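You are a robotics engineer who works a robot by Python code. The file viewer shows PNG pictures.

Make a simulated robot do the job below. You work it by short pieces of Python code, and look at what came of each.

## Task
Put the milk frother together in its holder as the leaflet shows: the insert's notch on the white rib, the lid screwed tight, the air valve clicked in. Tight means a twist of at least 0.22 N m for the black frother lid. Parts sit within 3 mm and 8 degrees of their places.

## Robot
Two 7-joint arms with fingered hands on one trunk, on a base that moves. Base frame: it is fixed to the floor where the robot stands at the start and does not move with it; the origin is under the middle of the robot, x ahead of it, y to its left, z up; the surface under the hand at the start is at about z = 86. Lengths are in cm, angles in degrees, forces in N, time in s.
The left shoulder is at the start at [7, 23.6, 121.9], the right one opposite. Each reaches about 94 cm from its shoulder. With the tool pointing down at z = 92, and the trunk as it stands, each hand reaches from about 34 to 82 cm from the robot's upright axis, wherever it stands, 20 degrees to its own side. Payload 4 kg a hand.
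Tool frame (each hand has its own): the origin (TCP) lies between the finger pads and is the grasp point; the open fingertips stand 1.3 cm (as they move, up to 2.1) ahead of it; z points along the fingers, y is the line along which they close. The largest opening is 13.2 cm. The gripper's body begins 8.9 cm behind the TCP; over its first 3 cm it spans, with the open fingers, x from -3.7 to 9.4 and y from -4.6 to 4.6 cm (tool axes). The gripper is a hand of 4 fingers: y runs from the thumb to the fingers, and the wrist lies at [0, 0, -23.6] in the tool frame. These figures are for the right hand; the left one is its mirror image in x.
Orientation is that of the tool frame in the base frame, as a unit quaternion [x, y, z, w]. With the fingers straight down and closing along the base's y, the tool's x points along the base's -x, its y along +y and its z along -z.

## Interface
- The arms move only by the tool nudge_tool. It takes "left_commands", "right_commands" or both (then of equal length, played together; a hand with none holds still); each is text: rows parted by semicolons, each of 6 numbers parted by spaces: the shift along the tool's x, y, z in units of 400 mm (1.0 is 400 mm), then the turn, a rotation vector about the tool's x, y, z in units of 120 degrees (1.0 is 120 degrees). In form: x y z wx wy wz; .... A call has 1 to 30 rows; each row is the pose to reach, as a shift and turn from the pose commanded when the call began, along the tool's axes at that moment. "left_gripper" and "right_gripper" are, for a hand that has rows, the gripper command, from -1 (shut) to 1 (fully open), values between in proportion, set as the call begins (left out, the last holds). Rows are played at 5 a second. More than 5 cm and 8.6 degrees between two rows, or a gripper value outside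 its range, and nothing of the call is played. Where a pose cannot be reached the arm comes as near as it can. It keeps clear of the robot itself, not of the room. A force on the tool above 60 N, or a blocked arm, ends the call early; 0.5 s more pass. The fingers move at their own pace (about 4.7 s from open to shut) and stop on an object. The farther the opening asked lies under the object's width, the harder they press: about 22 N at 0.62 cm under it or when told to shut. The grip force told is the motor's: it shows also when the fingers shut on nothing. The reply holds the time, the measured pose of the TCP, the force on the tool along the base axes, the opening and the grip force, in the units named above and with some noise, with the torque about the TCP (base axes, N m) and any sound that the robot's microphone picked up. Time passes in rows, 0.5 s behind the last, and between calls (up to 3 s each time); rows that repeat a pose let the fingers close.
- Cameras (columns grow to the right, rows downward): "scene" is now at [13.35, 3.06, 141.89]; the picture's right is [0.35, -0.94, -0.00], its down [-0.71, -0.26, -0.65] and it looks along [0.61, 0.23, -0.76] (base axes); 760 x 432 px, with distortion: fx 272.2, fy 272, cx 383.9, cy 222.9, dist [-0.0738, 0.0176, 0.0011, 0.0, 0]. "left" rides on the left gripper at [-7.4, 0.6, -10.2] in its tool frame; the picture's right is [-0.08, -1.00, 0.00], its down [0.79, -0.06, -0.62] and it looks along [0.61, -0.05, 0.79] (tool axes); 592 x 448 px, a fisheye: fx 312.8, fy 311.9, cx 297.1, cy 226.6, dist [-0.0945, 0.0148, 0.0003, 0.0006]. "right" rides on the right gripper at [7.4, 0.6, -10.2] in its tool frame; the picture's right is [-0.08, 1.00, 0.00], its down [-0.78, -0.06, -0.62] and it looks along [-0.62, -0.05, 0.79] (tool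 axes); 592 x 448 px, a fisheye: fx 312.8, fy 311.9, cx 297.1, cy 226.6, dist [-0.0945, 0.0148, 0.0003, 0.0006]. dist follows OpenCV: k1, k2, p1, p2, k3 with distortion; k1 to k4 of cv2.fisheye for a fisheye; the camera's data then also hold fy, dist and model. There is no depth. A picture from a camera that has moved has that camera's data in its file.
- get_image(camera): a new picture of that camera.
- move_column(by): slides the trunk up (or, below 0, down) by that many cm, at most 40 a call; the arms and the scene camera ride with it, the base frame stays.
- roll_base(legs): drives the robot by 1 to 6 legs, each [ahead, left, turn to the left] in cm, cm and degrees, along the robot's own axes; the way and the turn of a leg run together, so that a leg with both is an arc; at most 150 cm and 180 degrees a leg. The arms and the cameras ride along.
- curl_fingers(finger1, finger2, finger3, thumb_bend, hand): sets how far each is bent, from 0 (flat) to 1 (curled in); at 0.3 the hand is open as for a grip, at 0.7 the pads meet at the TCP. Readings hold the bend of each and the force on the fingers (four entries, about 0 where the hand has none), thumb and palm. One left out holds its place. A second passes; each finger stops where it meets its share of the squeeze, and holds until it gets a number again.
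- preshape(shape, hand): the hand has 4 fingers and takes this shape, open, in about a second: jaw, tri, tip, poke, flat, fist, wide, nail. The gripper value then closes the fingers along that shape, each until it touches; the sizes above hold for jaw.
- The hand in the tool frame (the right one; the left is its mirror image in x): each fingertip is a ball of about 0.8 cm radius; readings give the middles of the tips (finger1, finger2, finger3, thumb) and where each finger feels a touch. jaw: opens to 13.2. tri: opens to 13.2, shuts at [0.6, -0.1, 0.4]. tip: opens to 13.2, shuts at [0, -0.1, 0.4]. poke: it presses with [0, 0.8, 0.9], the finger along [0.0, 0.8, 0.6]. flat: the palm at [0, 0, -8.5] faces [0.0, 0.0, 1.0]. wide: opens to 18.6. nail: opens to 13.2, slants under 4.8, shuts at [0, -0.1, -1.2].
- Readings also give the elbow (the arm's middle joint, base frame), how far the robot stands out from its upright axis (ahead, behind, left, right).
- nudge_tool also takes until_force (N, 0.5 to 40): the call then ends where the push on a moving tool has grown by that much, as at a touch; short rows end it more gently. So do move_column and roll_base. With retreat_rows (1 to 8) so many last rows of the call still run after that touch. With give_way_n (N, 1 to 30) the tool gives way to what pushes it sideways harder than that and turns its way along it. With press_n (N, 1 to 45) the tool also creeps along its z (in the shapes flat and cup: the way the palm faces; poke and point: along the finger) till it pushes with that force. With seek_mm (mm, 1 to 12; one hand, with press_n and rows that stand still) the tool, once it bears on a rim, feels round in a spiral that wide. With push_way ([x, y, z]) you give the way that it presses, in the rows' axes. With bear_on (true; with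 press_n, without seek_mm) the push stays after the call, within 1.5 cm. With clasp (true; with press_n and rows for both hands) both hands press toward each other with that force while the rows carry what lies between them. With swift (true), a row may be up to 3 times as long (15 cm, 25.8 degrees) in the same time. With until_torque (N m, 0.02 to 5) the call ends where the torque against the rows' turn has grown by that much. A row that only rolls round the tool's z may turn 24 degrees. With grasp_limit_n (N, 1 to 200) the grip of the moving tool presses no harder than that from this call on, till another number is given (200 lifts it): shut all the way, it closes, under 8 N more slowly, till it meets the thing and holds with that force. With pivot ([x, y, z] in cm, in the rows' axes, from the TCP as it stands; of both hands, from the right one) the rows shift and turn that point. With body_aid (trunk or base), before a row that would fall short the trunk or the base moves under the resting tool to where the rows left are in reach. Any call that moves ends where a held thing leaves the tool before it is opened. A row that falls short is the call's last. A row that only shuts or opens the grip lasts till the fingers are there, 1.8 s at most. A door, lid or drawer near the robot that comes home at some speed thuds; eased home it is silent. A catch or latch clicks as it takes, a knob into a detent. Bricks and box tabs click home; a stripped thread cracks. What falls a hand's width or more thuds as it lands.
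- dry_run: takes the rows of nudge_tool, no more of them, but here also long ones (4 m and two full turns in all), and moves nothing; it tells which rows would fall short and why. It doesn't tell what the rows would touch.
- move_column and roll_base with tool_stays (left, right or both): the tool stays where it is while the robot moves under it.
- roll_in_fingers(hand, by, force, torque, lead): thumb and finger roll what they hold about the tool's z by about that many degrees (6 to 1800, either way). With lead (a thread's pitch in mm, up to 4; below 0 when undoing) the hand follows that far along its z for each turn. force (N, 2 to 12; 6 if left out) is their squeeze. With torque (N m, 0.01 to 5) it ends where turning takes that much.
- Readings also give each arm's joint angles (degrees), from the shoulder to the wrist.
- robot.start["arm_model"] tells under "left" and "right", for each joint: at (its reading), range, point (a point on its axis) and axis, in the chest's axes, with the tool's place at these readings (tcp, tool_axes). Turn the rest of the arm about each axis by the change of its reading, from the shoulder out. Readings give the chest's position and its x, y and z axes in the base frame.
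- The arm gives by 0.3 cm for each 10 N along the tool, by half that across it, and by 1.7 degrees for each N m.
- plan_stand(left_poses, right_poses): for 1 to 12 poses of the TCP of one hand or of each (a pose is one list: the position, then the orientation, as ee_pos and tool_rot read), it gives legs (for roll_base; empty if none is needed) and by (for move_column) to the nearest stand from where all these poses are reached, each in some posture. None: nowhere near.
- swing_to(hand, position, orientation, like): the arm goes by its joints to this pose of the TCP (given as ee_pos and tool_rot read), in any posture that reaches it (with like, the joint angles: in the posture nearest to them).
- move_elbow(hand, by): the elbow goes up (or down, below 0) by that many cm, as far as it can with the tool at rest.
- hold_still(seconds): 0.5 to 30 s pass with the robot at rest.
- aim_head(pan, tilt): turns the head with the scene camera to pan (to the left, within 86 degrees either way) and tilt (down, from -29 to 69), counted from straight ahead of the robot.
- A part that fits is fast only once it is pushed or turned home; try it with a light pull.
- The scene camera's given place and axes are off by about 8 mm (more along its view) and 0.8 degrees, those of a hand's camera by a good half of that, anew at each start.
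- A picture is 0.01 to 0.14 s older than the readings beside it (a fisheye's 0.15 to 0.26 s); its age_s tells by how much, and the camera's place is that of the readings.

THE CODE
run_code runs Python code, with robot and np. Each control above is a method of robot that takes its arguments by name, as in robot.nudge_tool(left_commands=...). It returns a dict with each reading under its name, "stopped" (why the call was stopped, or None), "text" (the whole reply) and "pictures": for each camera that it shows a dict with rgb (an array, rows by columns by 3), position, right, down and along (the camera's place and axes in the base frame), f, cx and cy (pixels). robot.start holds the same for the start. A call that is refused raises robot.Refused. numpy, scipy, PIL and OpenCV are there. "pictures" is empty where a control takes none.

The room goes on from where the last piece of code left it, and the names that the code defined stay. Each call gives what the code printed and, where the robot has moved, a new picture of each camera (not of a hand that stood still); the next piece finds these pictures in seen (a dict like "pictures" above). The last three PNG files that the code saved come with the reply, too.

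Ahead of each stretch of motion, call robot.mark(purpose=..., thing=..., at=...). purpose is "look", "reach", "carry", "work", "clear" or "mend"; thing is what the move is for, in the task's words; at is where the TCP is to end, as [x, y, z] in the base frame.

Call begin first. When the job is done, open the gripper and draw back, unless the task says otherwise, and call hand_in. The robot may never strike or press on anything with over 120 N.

Request:
begin()

```text
The code runs in /workdir/runs/start0.
t: 0.0
left_ee_pos: [41.15, 25.82, 116.28]
left_tool_rot: [0.0, 1.0, 0.0, -0.001]
left_ft_force: [-0.5, -0.2, -0.5]
left_ft_torque: [0.02, 0.02, -0.02]
left_width: 13.17
left_grasp_force: 0.1
left_shape: jaw
left_bend: [0.3, 0.3, 0.3, 0.3]
left_finger forces: [0.1, 0.0, 0.1, 0.1, 0.0, 0.0]
left_fingertips: [[-2.36, 7.39, 0.48], [-0.02, 7.44, 0.55], [2.43, 7.39, 0.57], [-0.02, -7.55, 0.41]]
left_joint angles: [-8.7, 146.5, 31.7, 122.3, -60.6, 51.3, -111.9]
left_elbow: [13.96, 41.33, 151.24]
right_ee_pos: [51.31, -3.76, 118.73]
right_tool_rot: [0.0, 1.0, -0.001, -0.001]
right_ft_force: [0.1, -0.3, 0.5]
right_ft_torque: [-0.01, -0.04, -0.03]
right_width: 13.2
right_grasp_force: 0.1
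right_shape: jaw
right_bend: [0.3, 0.3, 0.3, 0.3]
right_finger forces: [0.0, 0.0, 0.0, 0.0, 0.1, 0.1]
right_fingertips: [[2.28, 7.38, 0.5], [-0.01, 7.39, 0.45], [-2.35, 7.47, 0.49], [-0.03, -7.47, 0.44]]
right_joint angles: [138.8, 8.5, -112.9, 83.7, -83.7, 49.1, 67.9]
right_elbow: [30.98, -25.94, 147.0]
trunk travel left (down, up): [-69.9, 24.1]
robot x, y, heading: [-0.03, 0.21, 0.2]
stands out: [56.6, 28.8, 49.5, 33.2]
chest position: [0.36, 0.16, 121.91]
chest axes: [[1.0, 0.0, -0.0029], [0.0, 1.0, -0.0009], [0.0029, 0.0009, 1.0]]
head pan, tilt: [20.2, 49.2]
at 0 s; pictures: scene, right, left
```

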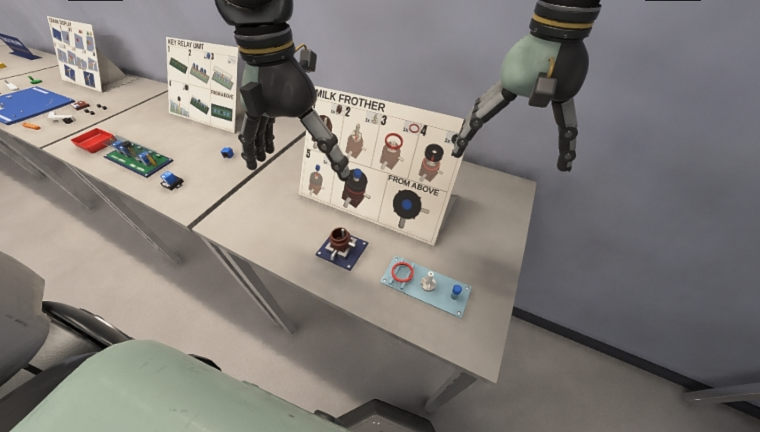

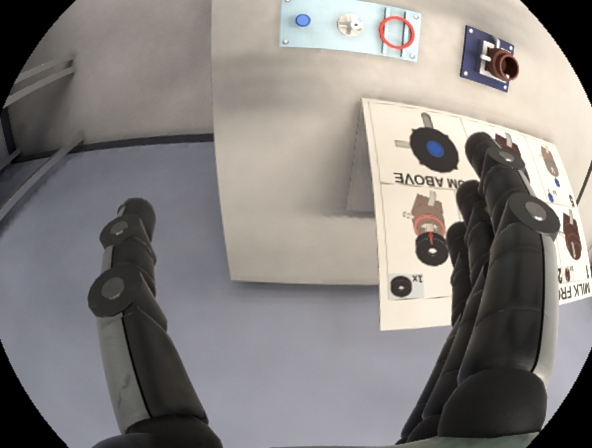

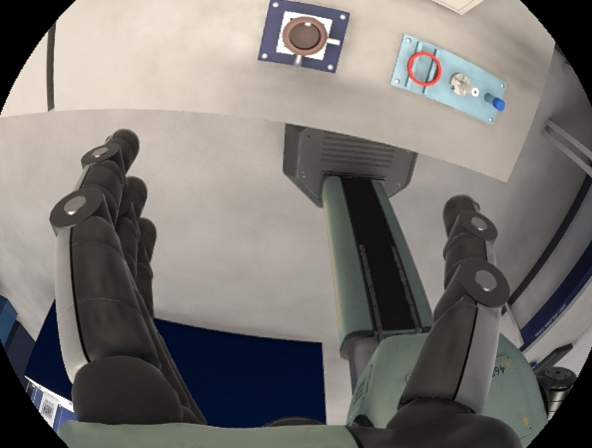

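```python
import cv2, os
from PIL import Image
print(robot.start.keys())
for k,v in robot.start['pictures'].items():
    print(k,{a:(b if a!='rgb' else b.shape) for a,b in v.items()})
print(robot.start['arm_model'])
def crop(p,x0,y0,x1,y1,s,name):
    im=p['rgb'] if isinstance(p,dict) else p
    c=cv2.resize(np.ascontiguousarray(im[y0:y1,x0:x1]),None,fx=s,fy=s,interpolation=cv2.INTER_CUBIC)
    Image.fromarray(c).save(name)
P=robot.start['pictures']
crop(P['scene'],290,80,480,250,6,'a.png')
crop(P['scene'],300,210,490,330,6,'b.png')
crop(P['right'],340,80,592,340,4,'c.png')
```

```text
dict_keys(['stopped', 'text', 't', 'left_ee_pos', 'left_tool_rot', 'left_ft_force', 'left_ft_torque', 'left_width', 'left_grasp_force', 'left_shape', 'left_bend', 'left_finger forces', 'left_fingertips', 'left_joint angles', 'left_elbow', 'right_ee_pos', 'right_tool_rot', 'right_ft_force', 'right_ft_torque', 'right_width', 'right_grasp_force', 'right_shape', 'right_bend', 'right_finger forces', 'right_fingertips', 'right_joint angles', 'right_elbow', 'trunk travel left (down, up)', 'robot x, y, heading', 'stands out', 'chest position', 'chest axes', 'head pan, tilt', 'pictures', 'arm_model'])
scene {'position': array([ 13.35,   3.06, 141.89]), 'right': array([ 3.461e-01, -9.382e-01, -2.000e-04]), 'down': array([-0.7124, -0.2627, -0.6508]), 'along': array([ 0.6106,  0.2253, -0.7592]), 'f': 272.2, 'cx': 383.9, 'cy': 222.9, 'fy': 272.0, 'dist': array([-0.0738,  0.0176,  0.0011,  0.    ,  0.    ]), 'model': 'radial', 'age_s': 0.119, 'rgb': (432, 760, 3)}
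right {'position': array([ 43.82,  -3.19, 128.94]), 'right': array([ 0.077 ,  0.9971, -0.0019]), 'down': array([ 0.7858, -0.0595,  0.6156]), 'along': array([ 0.6137, -0.049 , -0.788 ]), 'f': 312.8, 'cx': 297.1, 'cy': 226.6, 'fy': 311.9, 'dist': array([-0.0945,  0.0148,  0.0003,  0.0006]), 'model': 'fisheye', 'age_s': 0.213, 'rgb': (448, 592, 3)}
left {'position': array([ 48.54,  26.44, 126.51]), 'right': array([ 0.0771, -0.997 ,  0.0013]), 'down': array([-0.7846, -0.0599,  0.6171]), 'along': array([-0.6152, -0.0486, -0.7869]), 'f': 312.8, 'cx': 297.1, 'cy': 226.6, 'fy': 311.9, 'dist': array([-0.0945,  0.0148,  0.0003,  0.0006]), 'model': 'fisheye', 'age_s': 0.225, 'rgb': (448, 592, 3)}
{'left': {'at': [-8.66, 146.46, 31.68, 122.25, -60.61, 51.3, -111.94], 'range': [[-66.0, 170.0], [-23.0, 147.0], [-147.0, 147.0], [2.0, 144.0], [-84.0, 84.0], [-115.0, 115.0], [-172.0, 172.0]], 'point': [[6.64, 16.11, 0.06], [6.64, 23.44, 0.07], [7.93, 29.19, 8.67], [13.69, 41.23, 29.23], [34.62, 23.33, 23.17], [40.32, 25.63, 18.29], [40.35, 25.63, 12.79]], 'axis': [[0.0, -1.0, -0.0009], [0.989, 0.0001, -0.1476], [-0.1231, -0.5517, -0.8249], [0.45, 0.7098, -0.5419], [-0.5761, -0.2329, -0.7835], [-0.3737, 0.9276, -0.0009], [-0.0049, -0.001, 1.0]], 'slides': [False, False, False, False, False, False, False], 'tcp': [40.44, 25.65, -5.34], 'tool_axes': [[-1.0, -0.0001, -0.0049], [-0.0001, 1.0, 0.001], [0.0049, 0.001, -1.0]]}, 'right': {'at': [138.81, 8.53, -112.91, 83.74, -83.68, 49.05, 67.88], 'range': [[-66.0, 170.0], [-23.0, 147.0], [-147.0, 147.0], [2.0, 144.0], [-84.0, 84.0], [-115.0, 115.0], [-172.0, 172.0]], 'point': [[6.64, -16.34, 0.03], [6.64, -23.66, 0.03], [13.41, -25.22, 7.8], [30.39, -25.98, 25.46], [44.94, -1.84, 25.9], [50.46, -4.07, 20.78], [50.49, -4.06, 15.28]], 'axis': [[0.0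, -1.0, -0.0009], [0.7545, 0.0006, -0.6563], [0.6491, -0.149, 0.746], [-0.6571, 0.3844, 0.6485], [0.6034, -0.2474, 0.7581], [0.3768, 0.9263, 0.0024], [0.0049, 0.0006, -1.0]], 'slides': [False, False, False, False, False, False, False], 'tcp': [50.57, -4.05, -2.85], 'tool_axes': [[-1.0, 0.0002, -0.0049], [0.0002, 1.0, 0.0006], [0.0049, 0.0006, -1.0]]}}
at 0 s; pictures: a.png, b.png, c.png
```

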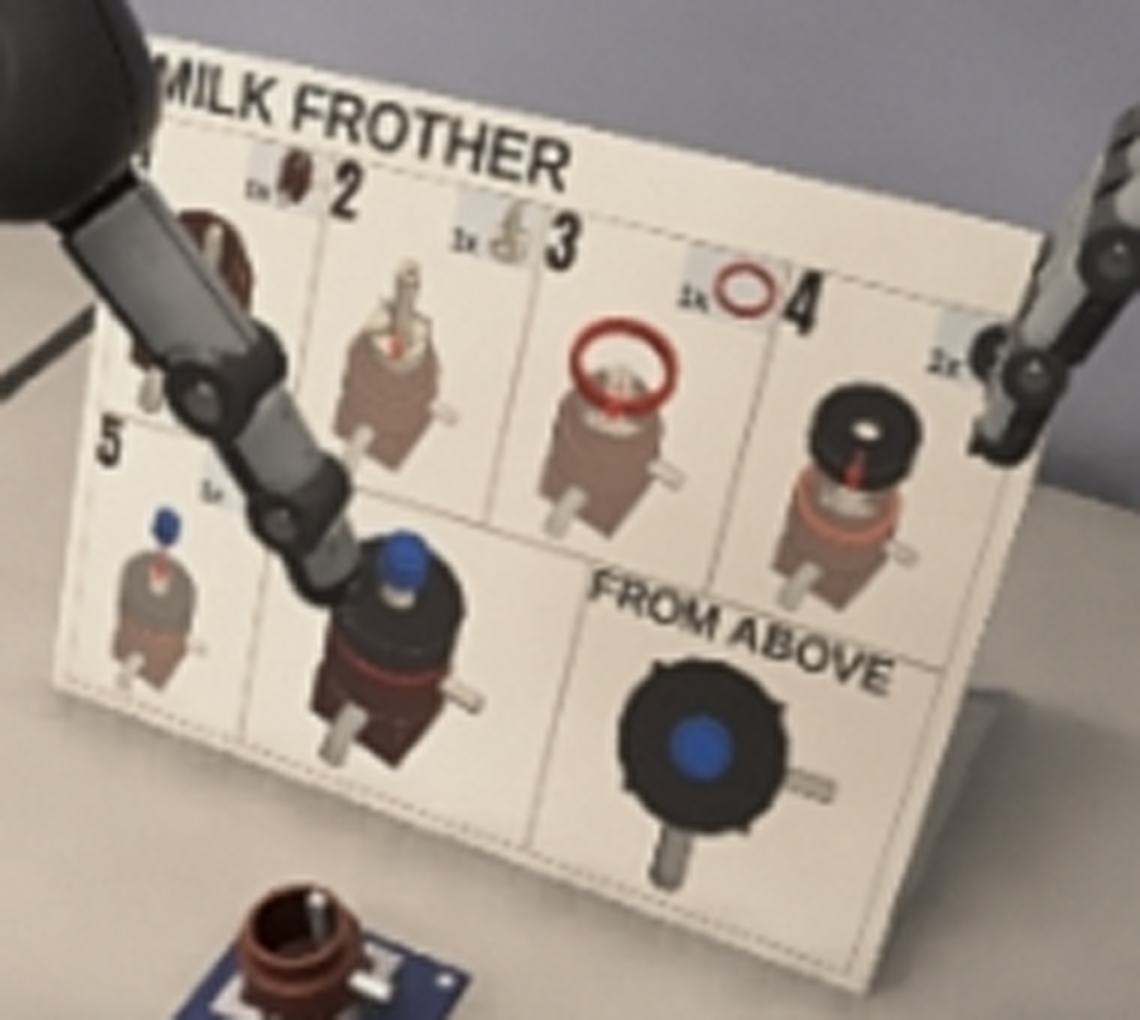

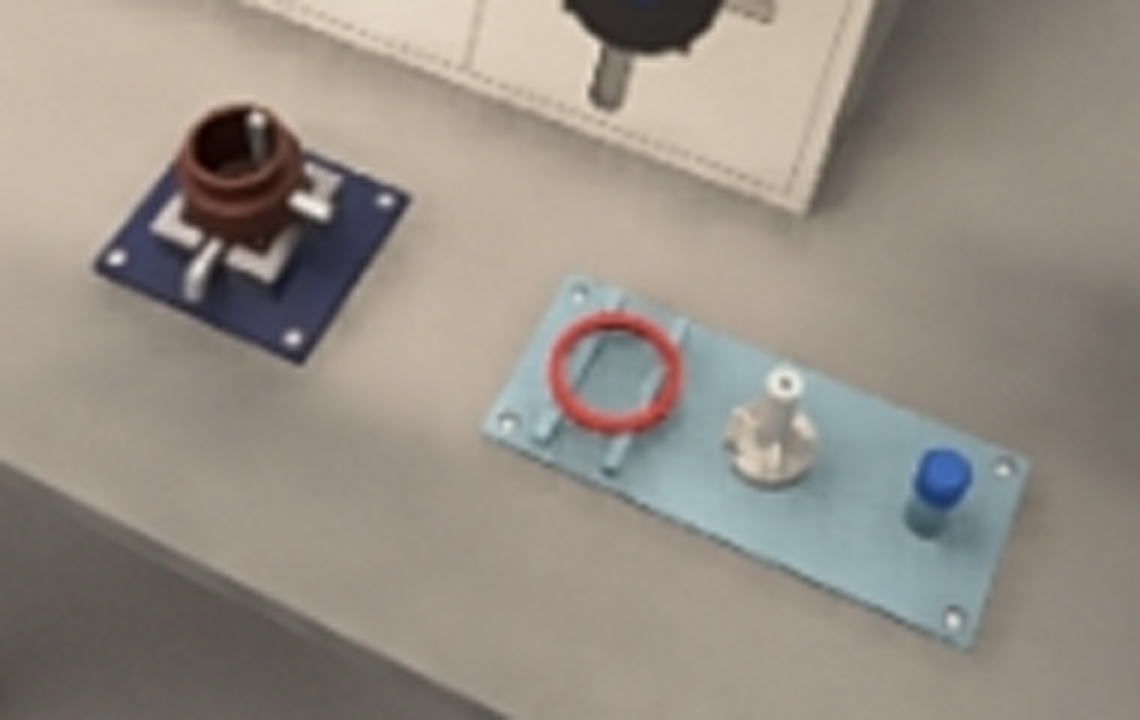

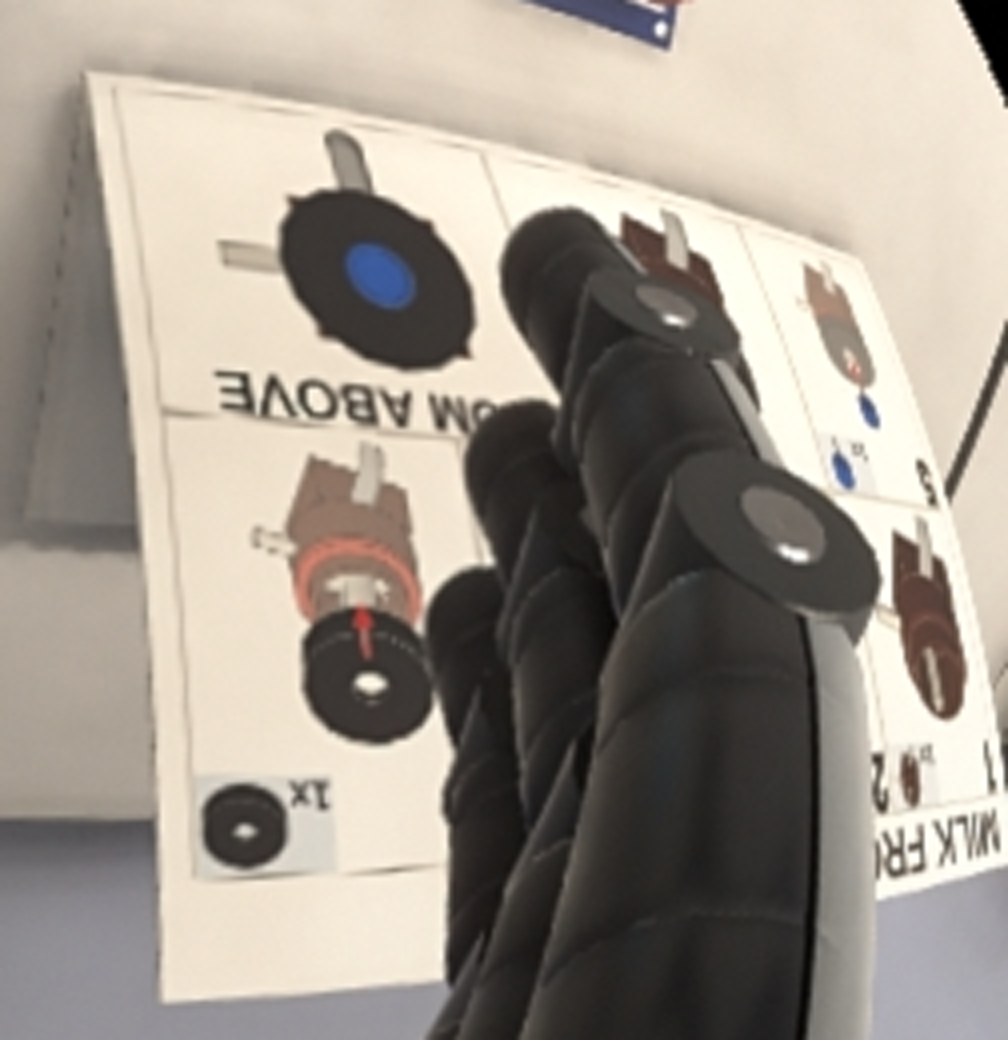

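```python
def shot(cam,n=6):
    ims=[]
    for i in range(n):
        r=robot.get_image(camera=cam); p=r['pictures'][cam]; ims.append(p['rgb'].astype(np.float32))
    p=dict(p); p['rgb']=np.clip(np.mean(ims,0),0,255).astype(np.uint8); p['t']=r.get('t')
    return p
S0=shot('scene');L0=shot('left');R0=shot('right')
print(S0['t'],R0['t'])
crop(S0,0,0,380,260,4,'a.png')
crop(L0,240,0,540,140,5,'b.png')
crop(R0,260,0,540,110,5,'c.png')
```

```text
None None
at 0 s; pictures: a.png, b.png, c.png
```

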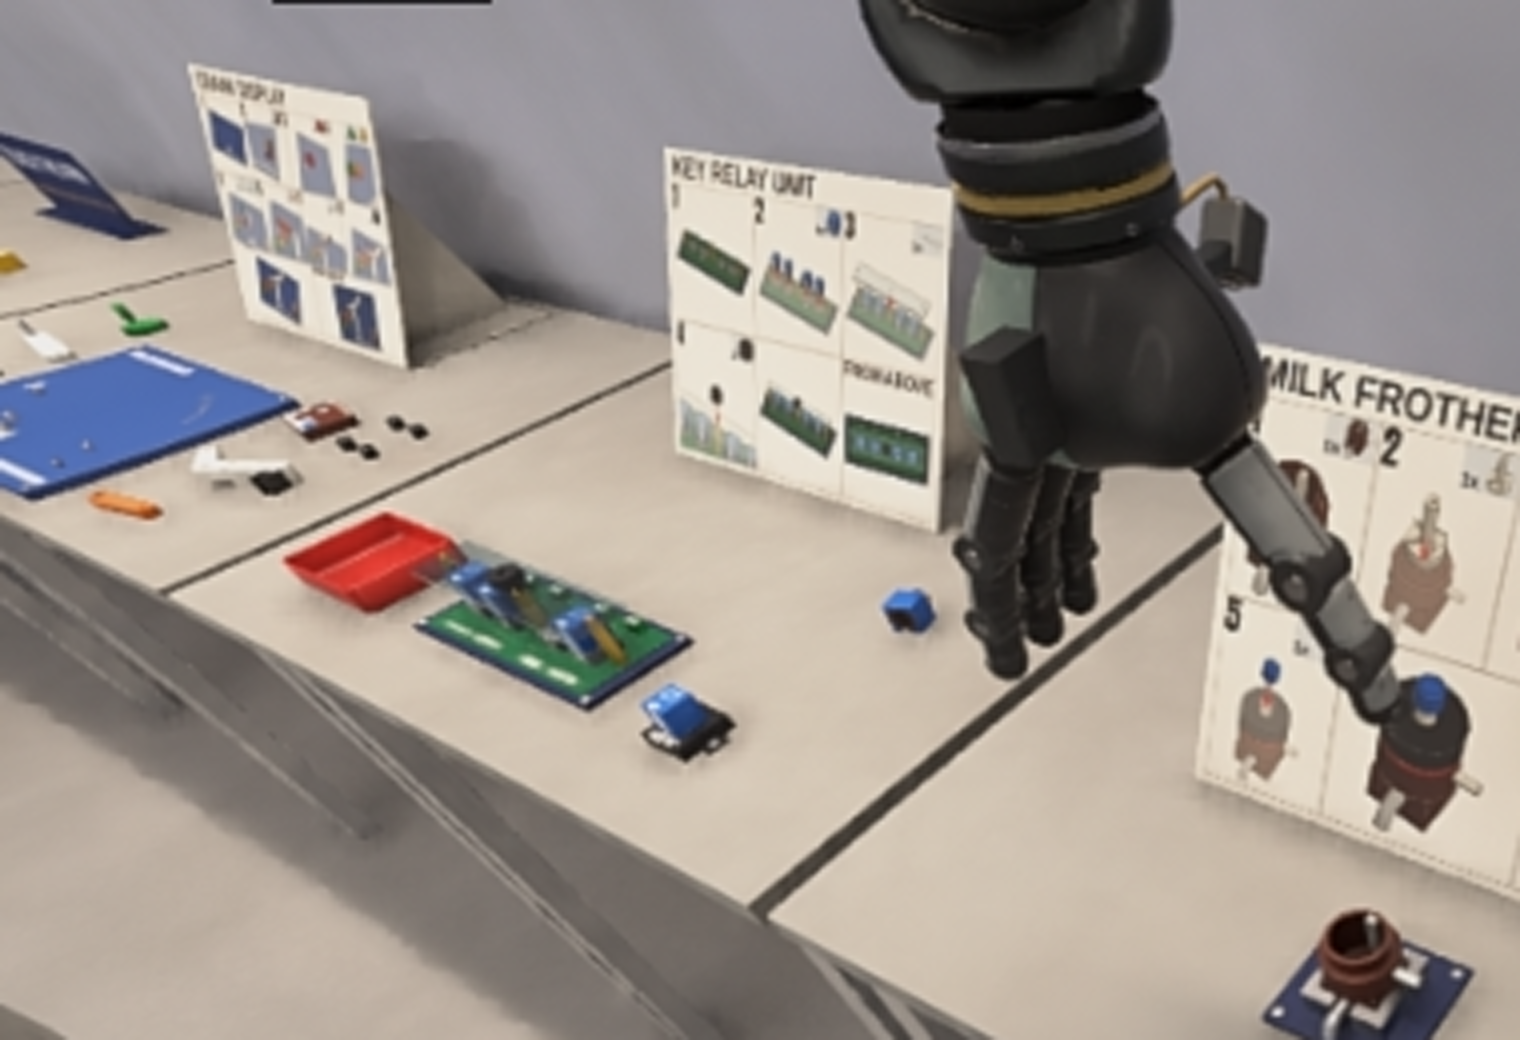

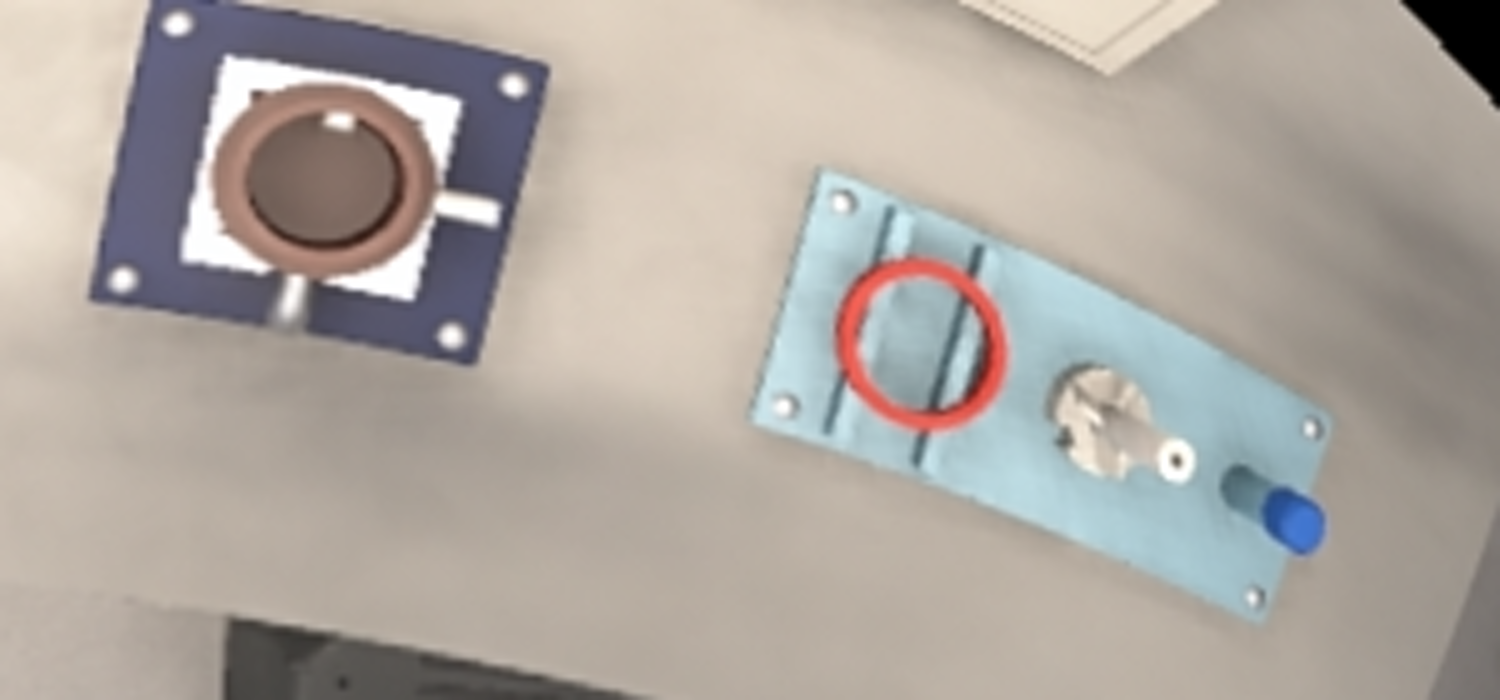

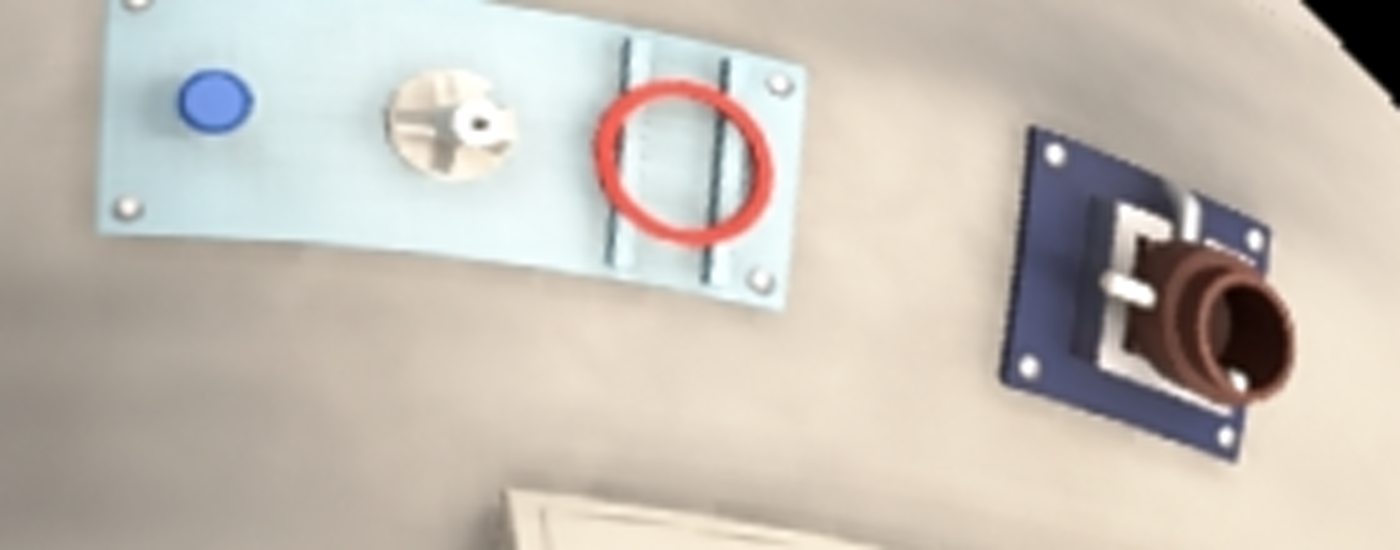

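```python
from scipy.spatial.transform import Rotation as Rot
from scipy.optimize import least_squares
np.set_printoptions(precision=3,suppress=True)
def Kmat(p): return np.array([[p['f'],0,p['cx']],[0,p['fy'],p['cy']],[0,0,1.]])
def Rc(p): return np.stack([p['right'],p['down'],p['along']],1)
def ray(p,u,v):
    pt=np.array([[[u,v]]],float)
    if p['model']=='fisheye': n=cv2.fisheye.undistortPoints(pt,Kmat(p),np.array(p['dist'],float))[0,0]
    else: n=cv2.undistortPointsIter(pt,Kmat(p),np.array(p['dist'],float),None,None,(3,100,1e-9))[0,0]
    d=Rc(p)@np.array([n[0],n[1],1.]); return d/np.linalg.norm(d)
def proj(p,X):
    X=np.atleast_2d(np.array(X,float)); c=(X-p['position'])@Rc(p)
    if p['model']=='fisheye':
        r=np.hypot(c[:,0],c[:,1]); th=np.arctan2(r,c[:,2]); k=p['dist']
        td=th*(1+k[0]*th**2+k[1]*th**4+k[2]*th**6+k[3]*th**8); s=td/np.maximum(r,1e-9)
        return np.stack([p['f']*c[:,0]*s+p['cx'],p['fy']*c[:,1]*s+p['cy']],1)
    return cv2.projectPoints(c,np.zeros(3),np.zeros(3),Kmat(p),np.array(p['dist'],float))[0][:,0]
def onz(p,u,v,z):
    d=ray(p,u,v); return p['position']+d*(z-p['position'][2])/d[2]
def tri(obs):
    A=np.zeros((3,3));b=np.zeros(3)
    for p,u,v in obs:
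        d=ray(p,u,v);M=np.eye(3)-np.outer(d,d);A+=M;b+=M@p['position']
    X=np.linalg.solve(A,b)
    return X,[np.round(proj(p,X)[0]-[u,v],1) for p,u,v in obs]
def cs(x,y,x0,y0,s): return (x0+(x+.5)/s-.5,y0+(y+.5)/s-.5)
s_=lambda x,y:(S0,*cs(x,y,300,210,6)); l_=lambda x,y:(L0,*cs(x,y,240,0,5)); r_=lambda x,y:(R0,*cs(x,y,260,0,5))
crop(S0,300,210,490,330,6,'a.png')
im=Image.open('a.png');print(im.size)
```

```text
(1140, 720)
at 0 s; pictures: a.png
```

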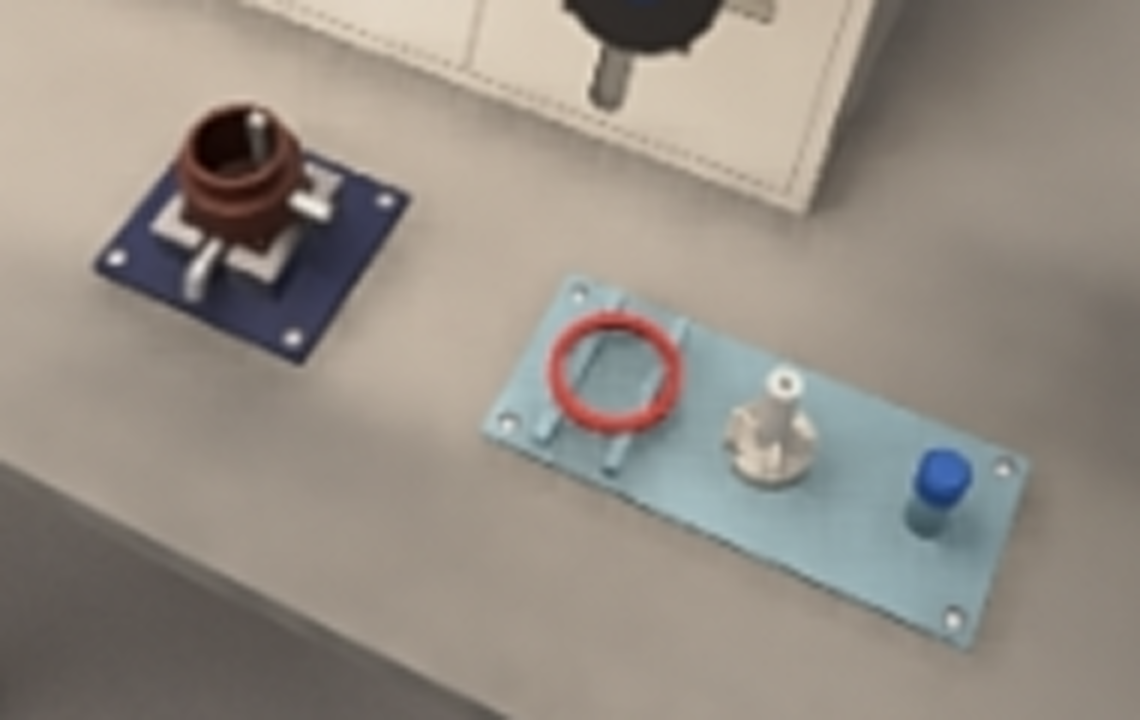

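```python
pts={
'h_nl':[s_(117,258),l_(122,279),r_(1254,240)],
'h_nr':[s_(292,338),l_(451,336),r_(1055,154)],
'h_fr':[s_(385,201),l_(513,85),r_(1028,366)],
'h_fl':[l_(176,23),r_(1226,436)],
't_nl':[s_(508,421),l_(785,406),r_(779,83)],
't_fl':[s_(580,293),l_(843,201),r_(761,279)],
't_fr':[s_(1003,467),l_(1311,428),r_(127,207)],
't_nr':[s_(953,619),l_(1254,597)],
'ins_top':[s_(785,383),l_(1176,461),r_(479,123)],
'valve':[s_(945,471),l_(1302,524),r_(212,101)],
'ring':[s_(616,371),l_(922,344),r_(684,162)],
'rib':[s_(257,119),l_(339,121),r_(1240,381)],
'bodytop':[s_(241,144),l_(324,176),r_(1249,338)],
'leaf_br':[s_(808,213),l_(1110,75),r_(507,490)],
}
for k,o in pts.items():
    X,e=tri(o); X2,e2=tri([q for q in o if q[0] is not S0]) if len([q for q in o if q[0] is not S0])>1 else (None,None)
    print(k,X,e,'| hands',X2,e2)
for nm,(u,v) in dict(nl=(192,229),nr=(497,382),fr=(536,183),leaf_bl=(299,194),leaf_br=(434,245)).items(): print(nm,onz(S0,u,v,86))
print(tri([(S0,464,119),(R0,380,330)]))
```

```text
h_nl [43.493 30.693 86.793] [array([ 1.7, -0.6]), array([-4.2,  6.1]), array([-1.2,  2.6])] | hands [43.69  30.243 87.5  ] [array([-1.1,  5.4]), array([-0.7,  3.8])]
h_nr [42.51  22.308 86.858] [array([ 1.9, -0.6]), array([-4.2,  6. ]), array([-0.8,  3.3])] | hands [42.699 22.004 87.385] [array([-1.2,  5.5]), array([-0.7,  4.3])]
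h_fr [49.877 21.447 86.941] [array([ 1.8, -0.6]), array([-4.1,  5.4]), array([-0.3,  3.4])] | hands [49.978 21.159 87.395] [array([-1.2,  5. ]), array([-0.4,  4.4])]
h_fl [50.942 29.37  87.674] [array([-1.,  5.]), array([-0.5,  4. ])] | hands [50.942 29.37  87.674] [array([-1.,  5.]), array([-0.5,  4. ])]
t_nl [42.024 13.134 86.741] [array([ 1.8, -0.4]), array([-3.5,  5.5]), array([-0. ,  4.2])] | hands [42.156 12.936 87.037] [array([-1.3,  5.3]), array([-0.5,  4.8])]
t_fl [48.388 12.418 86.812] [array([ 1.6, -0.5]), array([-3.5,  5.3]), array([0.2, 4.5])] | hands [48.476 12.23  87.075] [array([-1.4,  5.2]), array([-0.4,  5.2])]
t_fr [46.437 -4.872 86.655] [array([1.5, 0. ]), array([-2.1,  4.1]), array([1.5, 5. ])] | hands [46.466 -5.099 86.545] [array([-1.4,  4.2]), array([-0.2,  5.3])]
t_nr [40.551 -4.324 86.075] [array([ 2.2, -1.3]), array([-2.7,  0.9])] | hands None None
ins_top [44.169  3.615 91.701] [array([ 1.7, -0.4]), array([-3.1,  5. ]), array([0.8, 5.1])] | hands [44.246  3.448 91.831] [array([-1.5,  5.1]), array([-0.4,  5.6])]
valve [43.511 -2.493 90.232] [array([ 1.7, -0.2]), array([-2.6,  4.7]), array([1.3, 5.4])] | hands [43.558 -2.685 90.249] [array([-1.5,  4.8]), array([-0.2,  5.8])]
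ring [44.908  9.876 87.727] [array([ 1.6, -0.4]), array([-3.2,  5. ]), array([0.2, 4.4])] | hands [45.001  9.714 87.946] [array([-1.4,  5. ]), array([-0.4,  4.9])]
rib [48.179 25.824 92.526] [array([ 1.9, -0.8]), array([-5.1,  6.8]), array([-0.9,  3.2])] | hands [48.313 25.452 93.098] [array([-1.3,  6. ]), array([-0.6,  4.6])]
bodytop [46.796 25.968 92.556] [array([ 1.5, -0.9]), array([-4.5,  7.1]), array([-1.4,  3.3])] | hands [46.935 25.658 93.135] [array([-1.4,  6.4]), array([-0.7,  4.7])]
leaf_br [55.176  4.851 86.976] [array([ 1. , -0.2]), array([-2.3,  3.7]), array([0.6, 4.4])] | hands [55.217  4.729 87.041] [array([-1.3,  3.8]), array([-0.2,  4.7])]
nl [38.04  68.377 86.   ]
nr [ 29.277 -13.283  86.   ]
fr [ 90.783 -19.953  86.   ]
leaf_bl [60.226 47.532 86.   ]
leaf_br [55.769  5.175 86.   ]
(array([ 81.544,   5.953, 106.387]), [array([0.6, 2.7]), array([2.4, 3.9])])
at 0 s; pictures: none, as the robot has not moved
```

```python
def gam(p,g=0.6): return (255*(p['rgb']/255.)**g).astype(np.uint8)
crop(gam(L0),0,0,592,448,2.5,'a.png')
crop(gam(R0),0,0,592,448,2.5,'b.png')
crop(S0,0,20,200,200,7,'c.png')
```

```text
at 0 s; pictures: a.png, b.png, c.png
```

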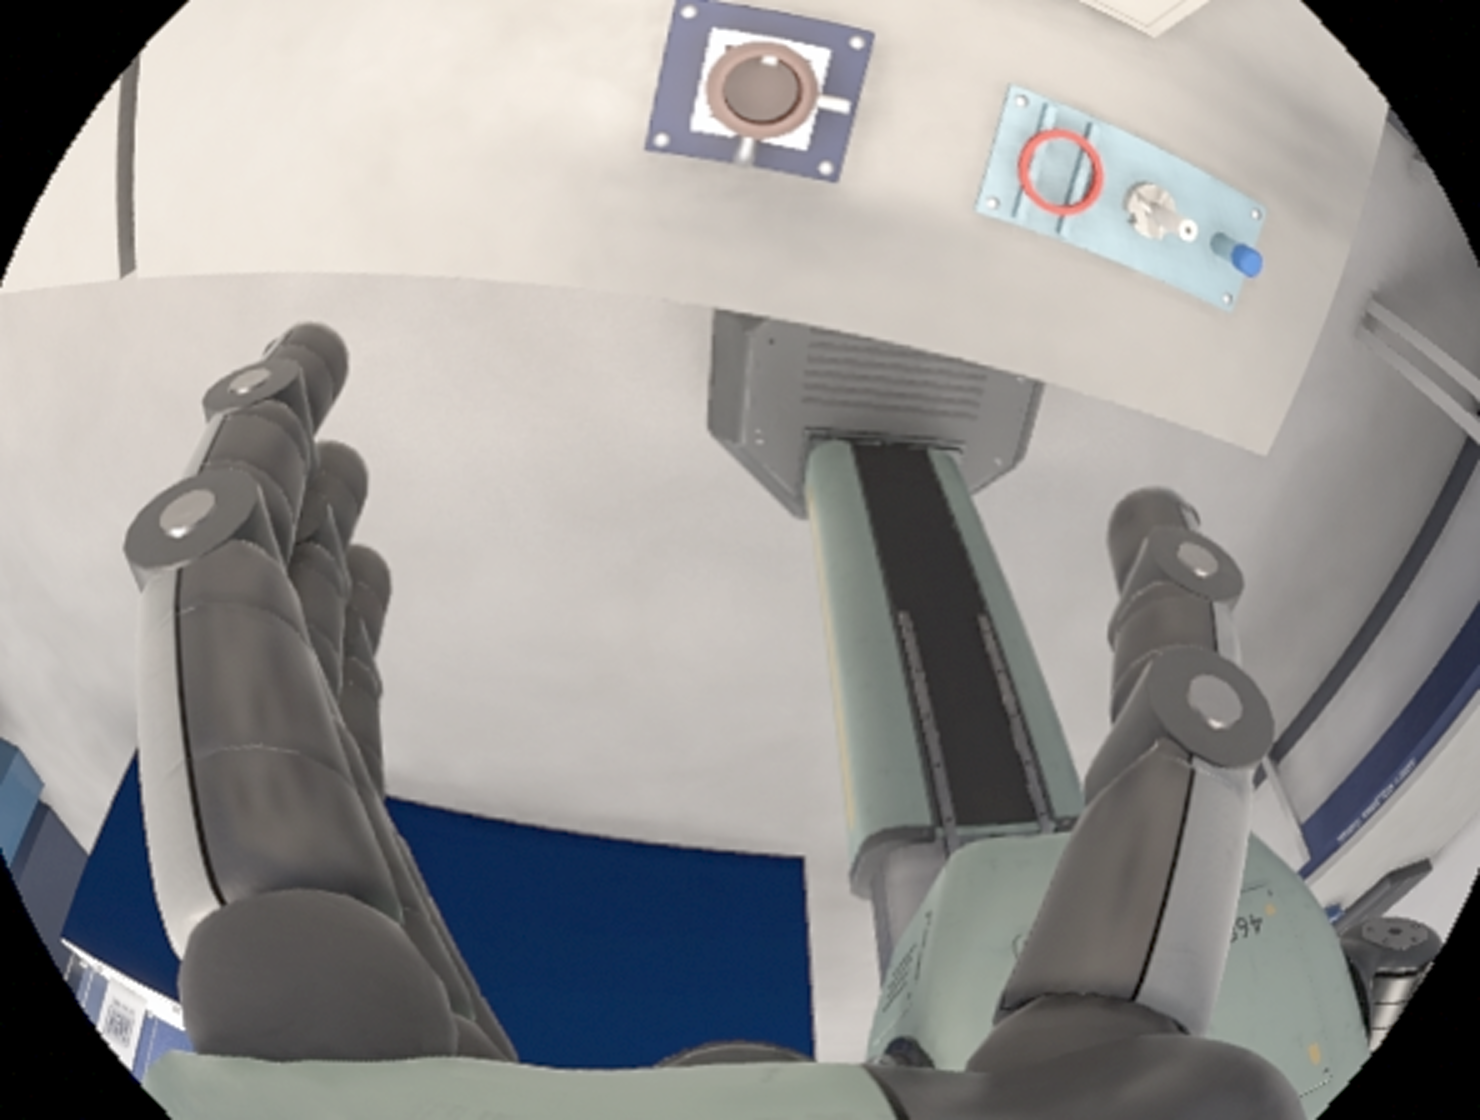

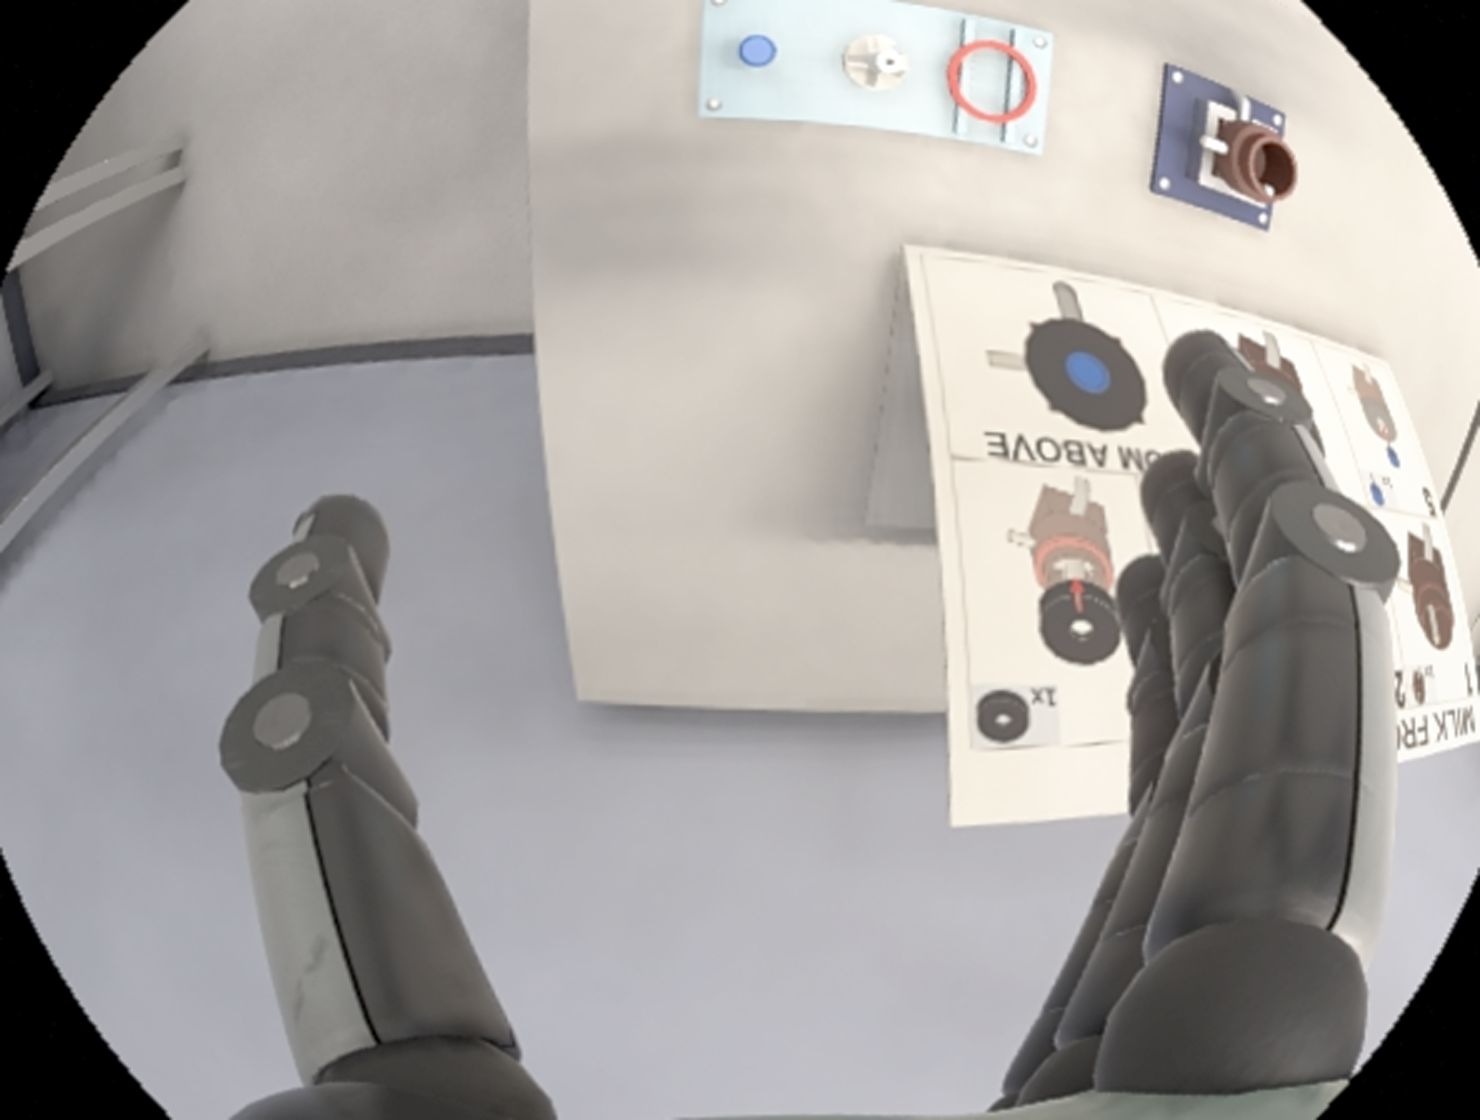

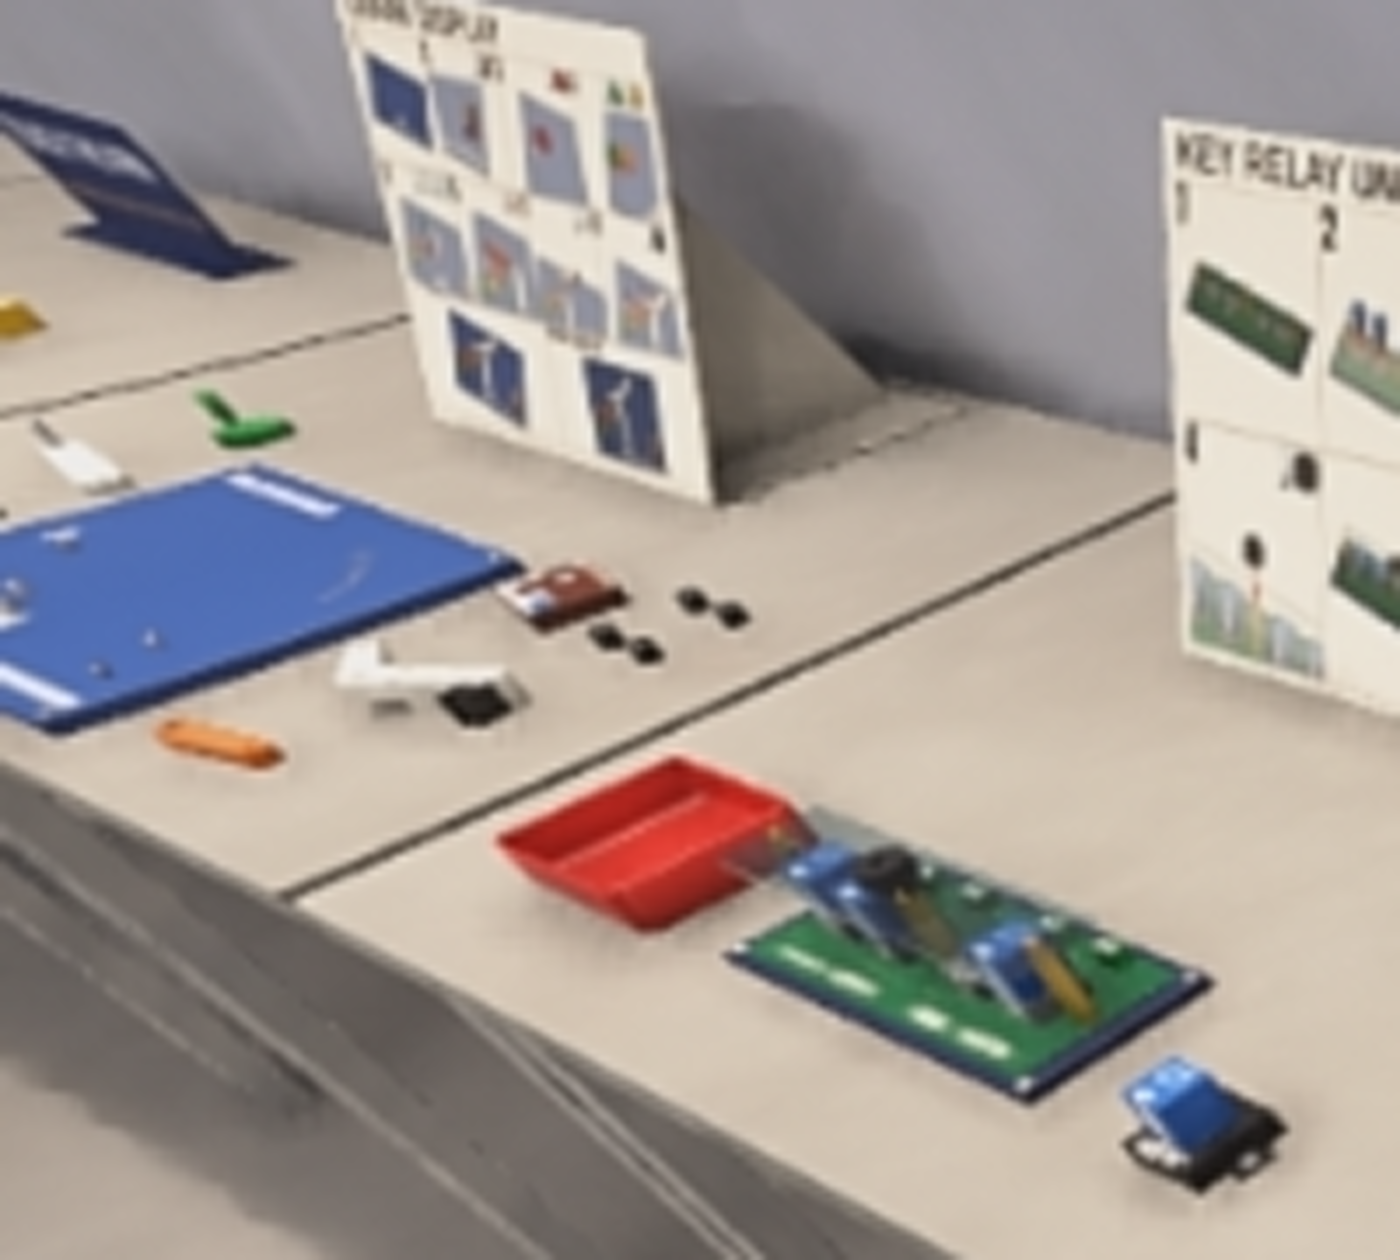

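```python
robot.mark(purpose="look",thing="black frother lid",at=[51.3,-3.8,118.7])
r=robot.aim_head(pan=-60,tilt=30)
print(r['text'])
S1=shot('scene')
crop(S1,0,0,760,432,2,'a.png')
```

```text
t: 1.9
left_ee_pos: [41.16, 25.84, 116.3]
left_tool_rot: [0.0, 1.0, -0.001, -0.001]
left_ft_force: [0.3, -0.4, 0.3]
left_ft_torque: [0.02, -0.01, 0.03]
left_width: 13.17
left_grasp_force: 0.2
left_shape: jaw
left_bend: [0.3, 0.3, 0.3, 0.3]
left_finger forces: [0.1, 0.0, 0.0, 0.0, 0.0, 0.0]
left_fingertips: [[-2.36, 7.39, 0.48], [-0.02, 7.44, 0.55], [2.43, 7.39, 0.57], [-0.02, -7.55, 0.41]]
left_joint angles: [-8.6, 146.5, 31.6, 122.2, -60.6, 51.4, -112.0]
left_elbow: [13.96, 41.33, 151.24]
right_ee_pos: [51.33, -3.79, 118.7]
right_tool_rot: [0.0, 1.0, -0.001, -0.001]
right_ft_force: [0.2, -0.3, -1.0]
right_ft_torque: [-0.01, 0.03, -0.01]
right_width: 13.2
right_grasp_force: 0.0
right_shape: jaw
right_bend: [0.3, 0.3, 0.3, 0.3]
right_finger forces: [0.0, 0.0, 0.0, 0.0, 0.1, 0.1]
right_fingertips: [[2.28, 7.38, 0.5], [-0.01, 7.39, 0.45], [-2.35, 7.47, 0.49], [-0.03, -7.47, 0.44]]
right_joint angles: [138.8, 8.5, -113.0, 83.6, -83.7, 49.1, 67.8]
right_elbow: [30.98, -25.94, 147.0]
trunk travel left (down, up): [-69.9, 24.1]
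robot x, y, heading: [-0.03, 0.21, 0.2]
stands out: [56.6, 28.8, 49.5, 33.2]
chest position: [0.36, 0.16, 121.91]
chest axes: [[1.0, 0.0, -0.0029], [0.0, 1.0, -0.0009], [0.0029, 0.0009, 1.0]]
head pan, tilt: [-60.0, 29.9]
at 2 s; pictures: scene, a.png
```

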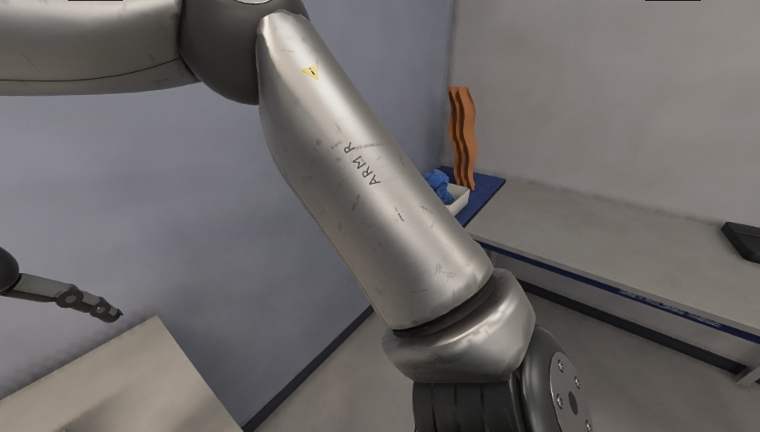

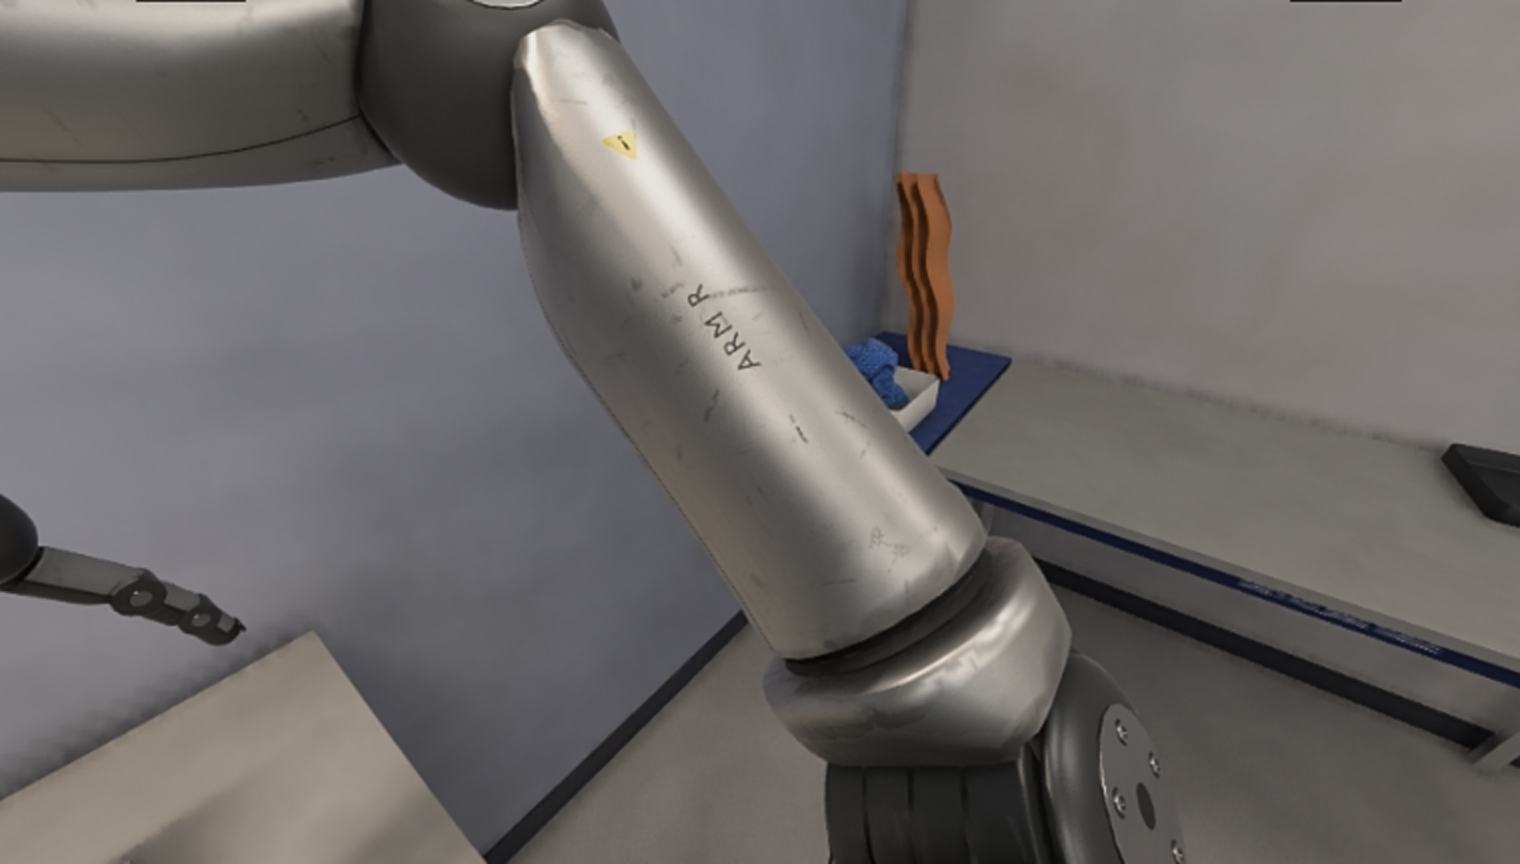

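```python
crop(gam(S0,0.55),100,125,290,205,8,'a.png')
print(onz(S0,171,184,86),onz(S0,227,155,86),onz(S0,127,145,90))
crop(gam(S0,0.7),290,80,480,250,7,'b.png')
```

```text
[50.097 90.237 86.   ] [68.964 83.317 86.   ] [ 57.94  118.792  90.   ]
at 2 s; pictures: a.png, b.png
```

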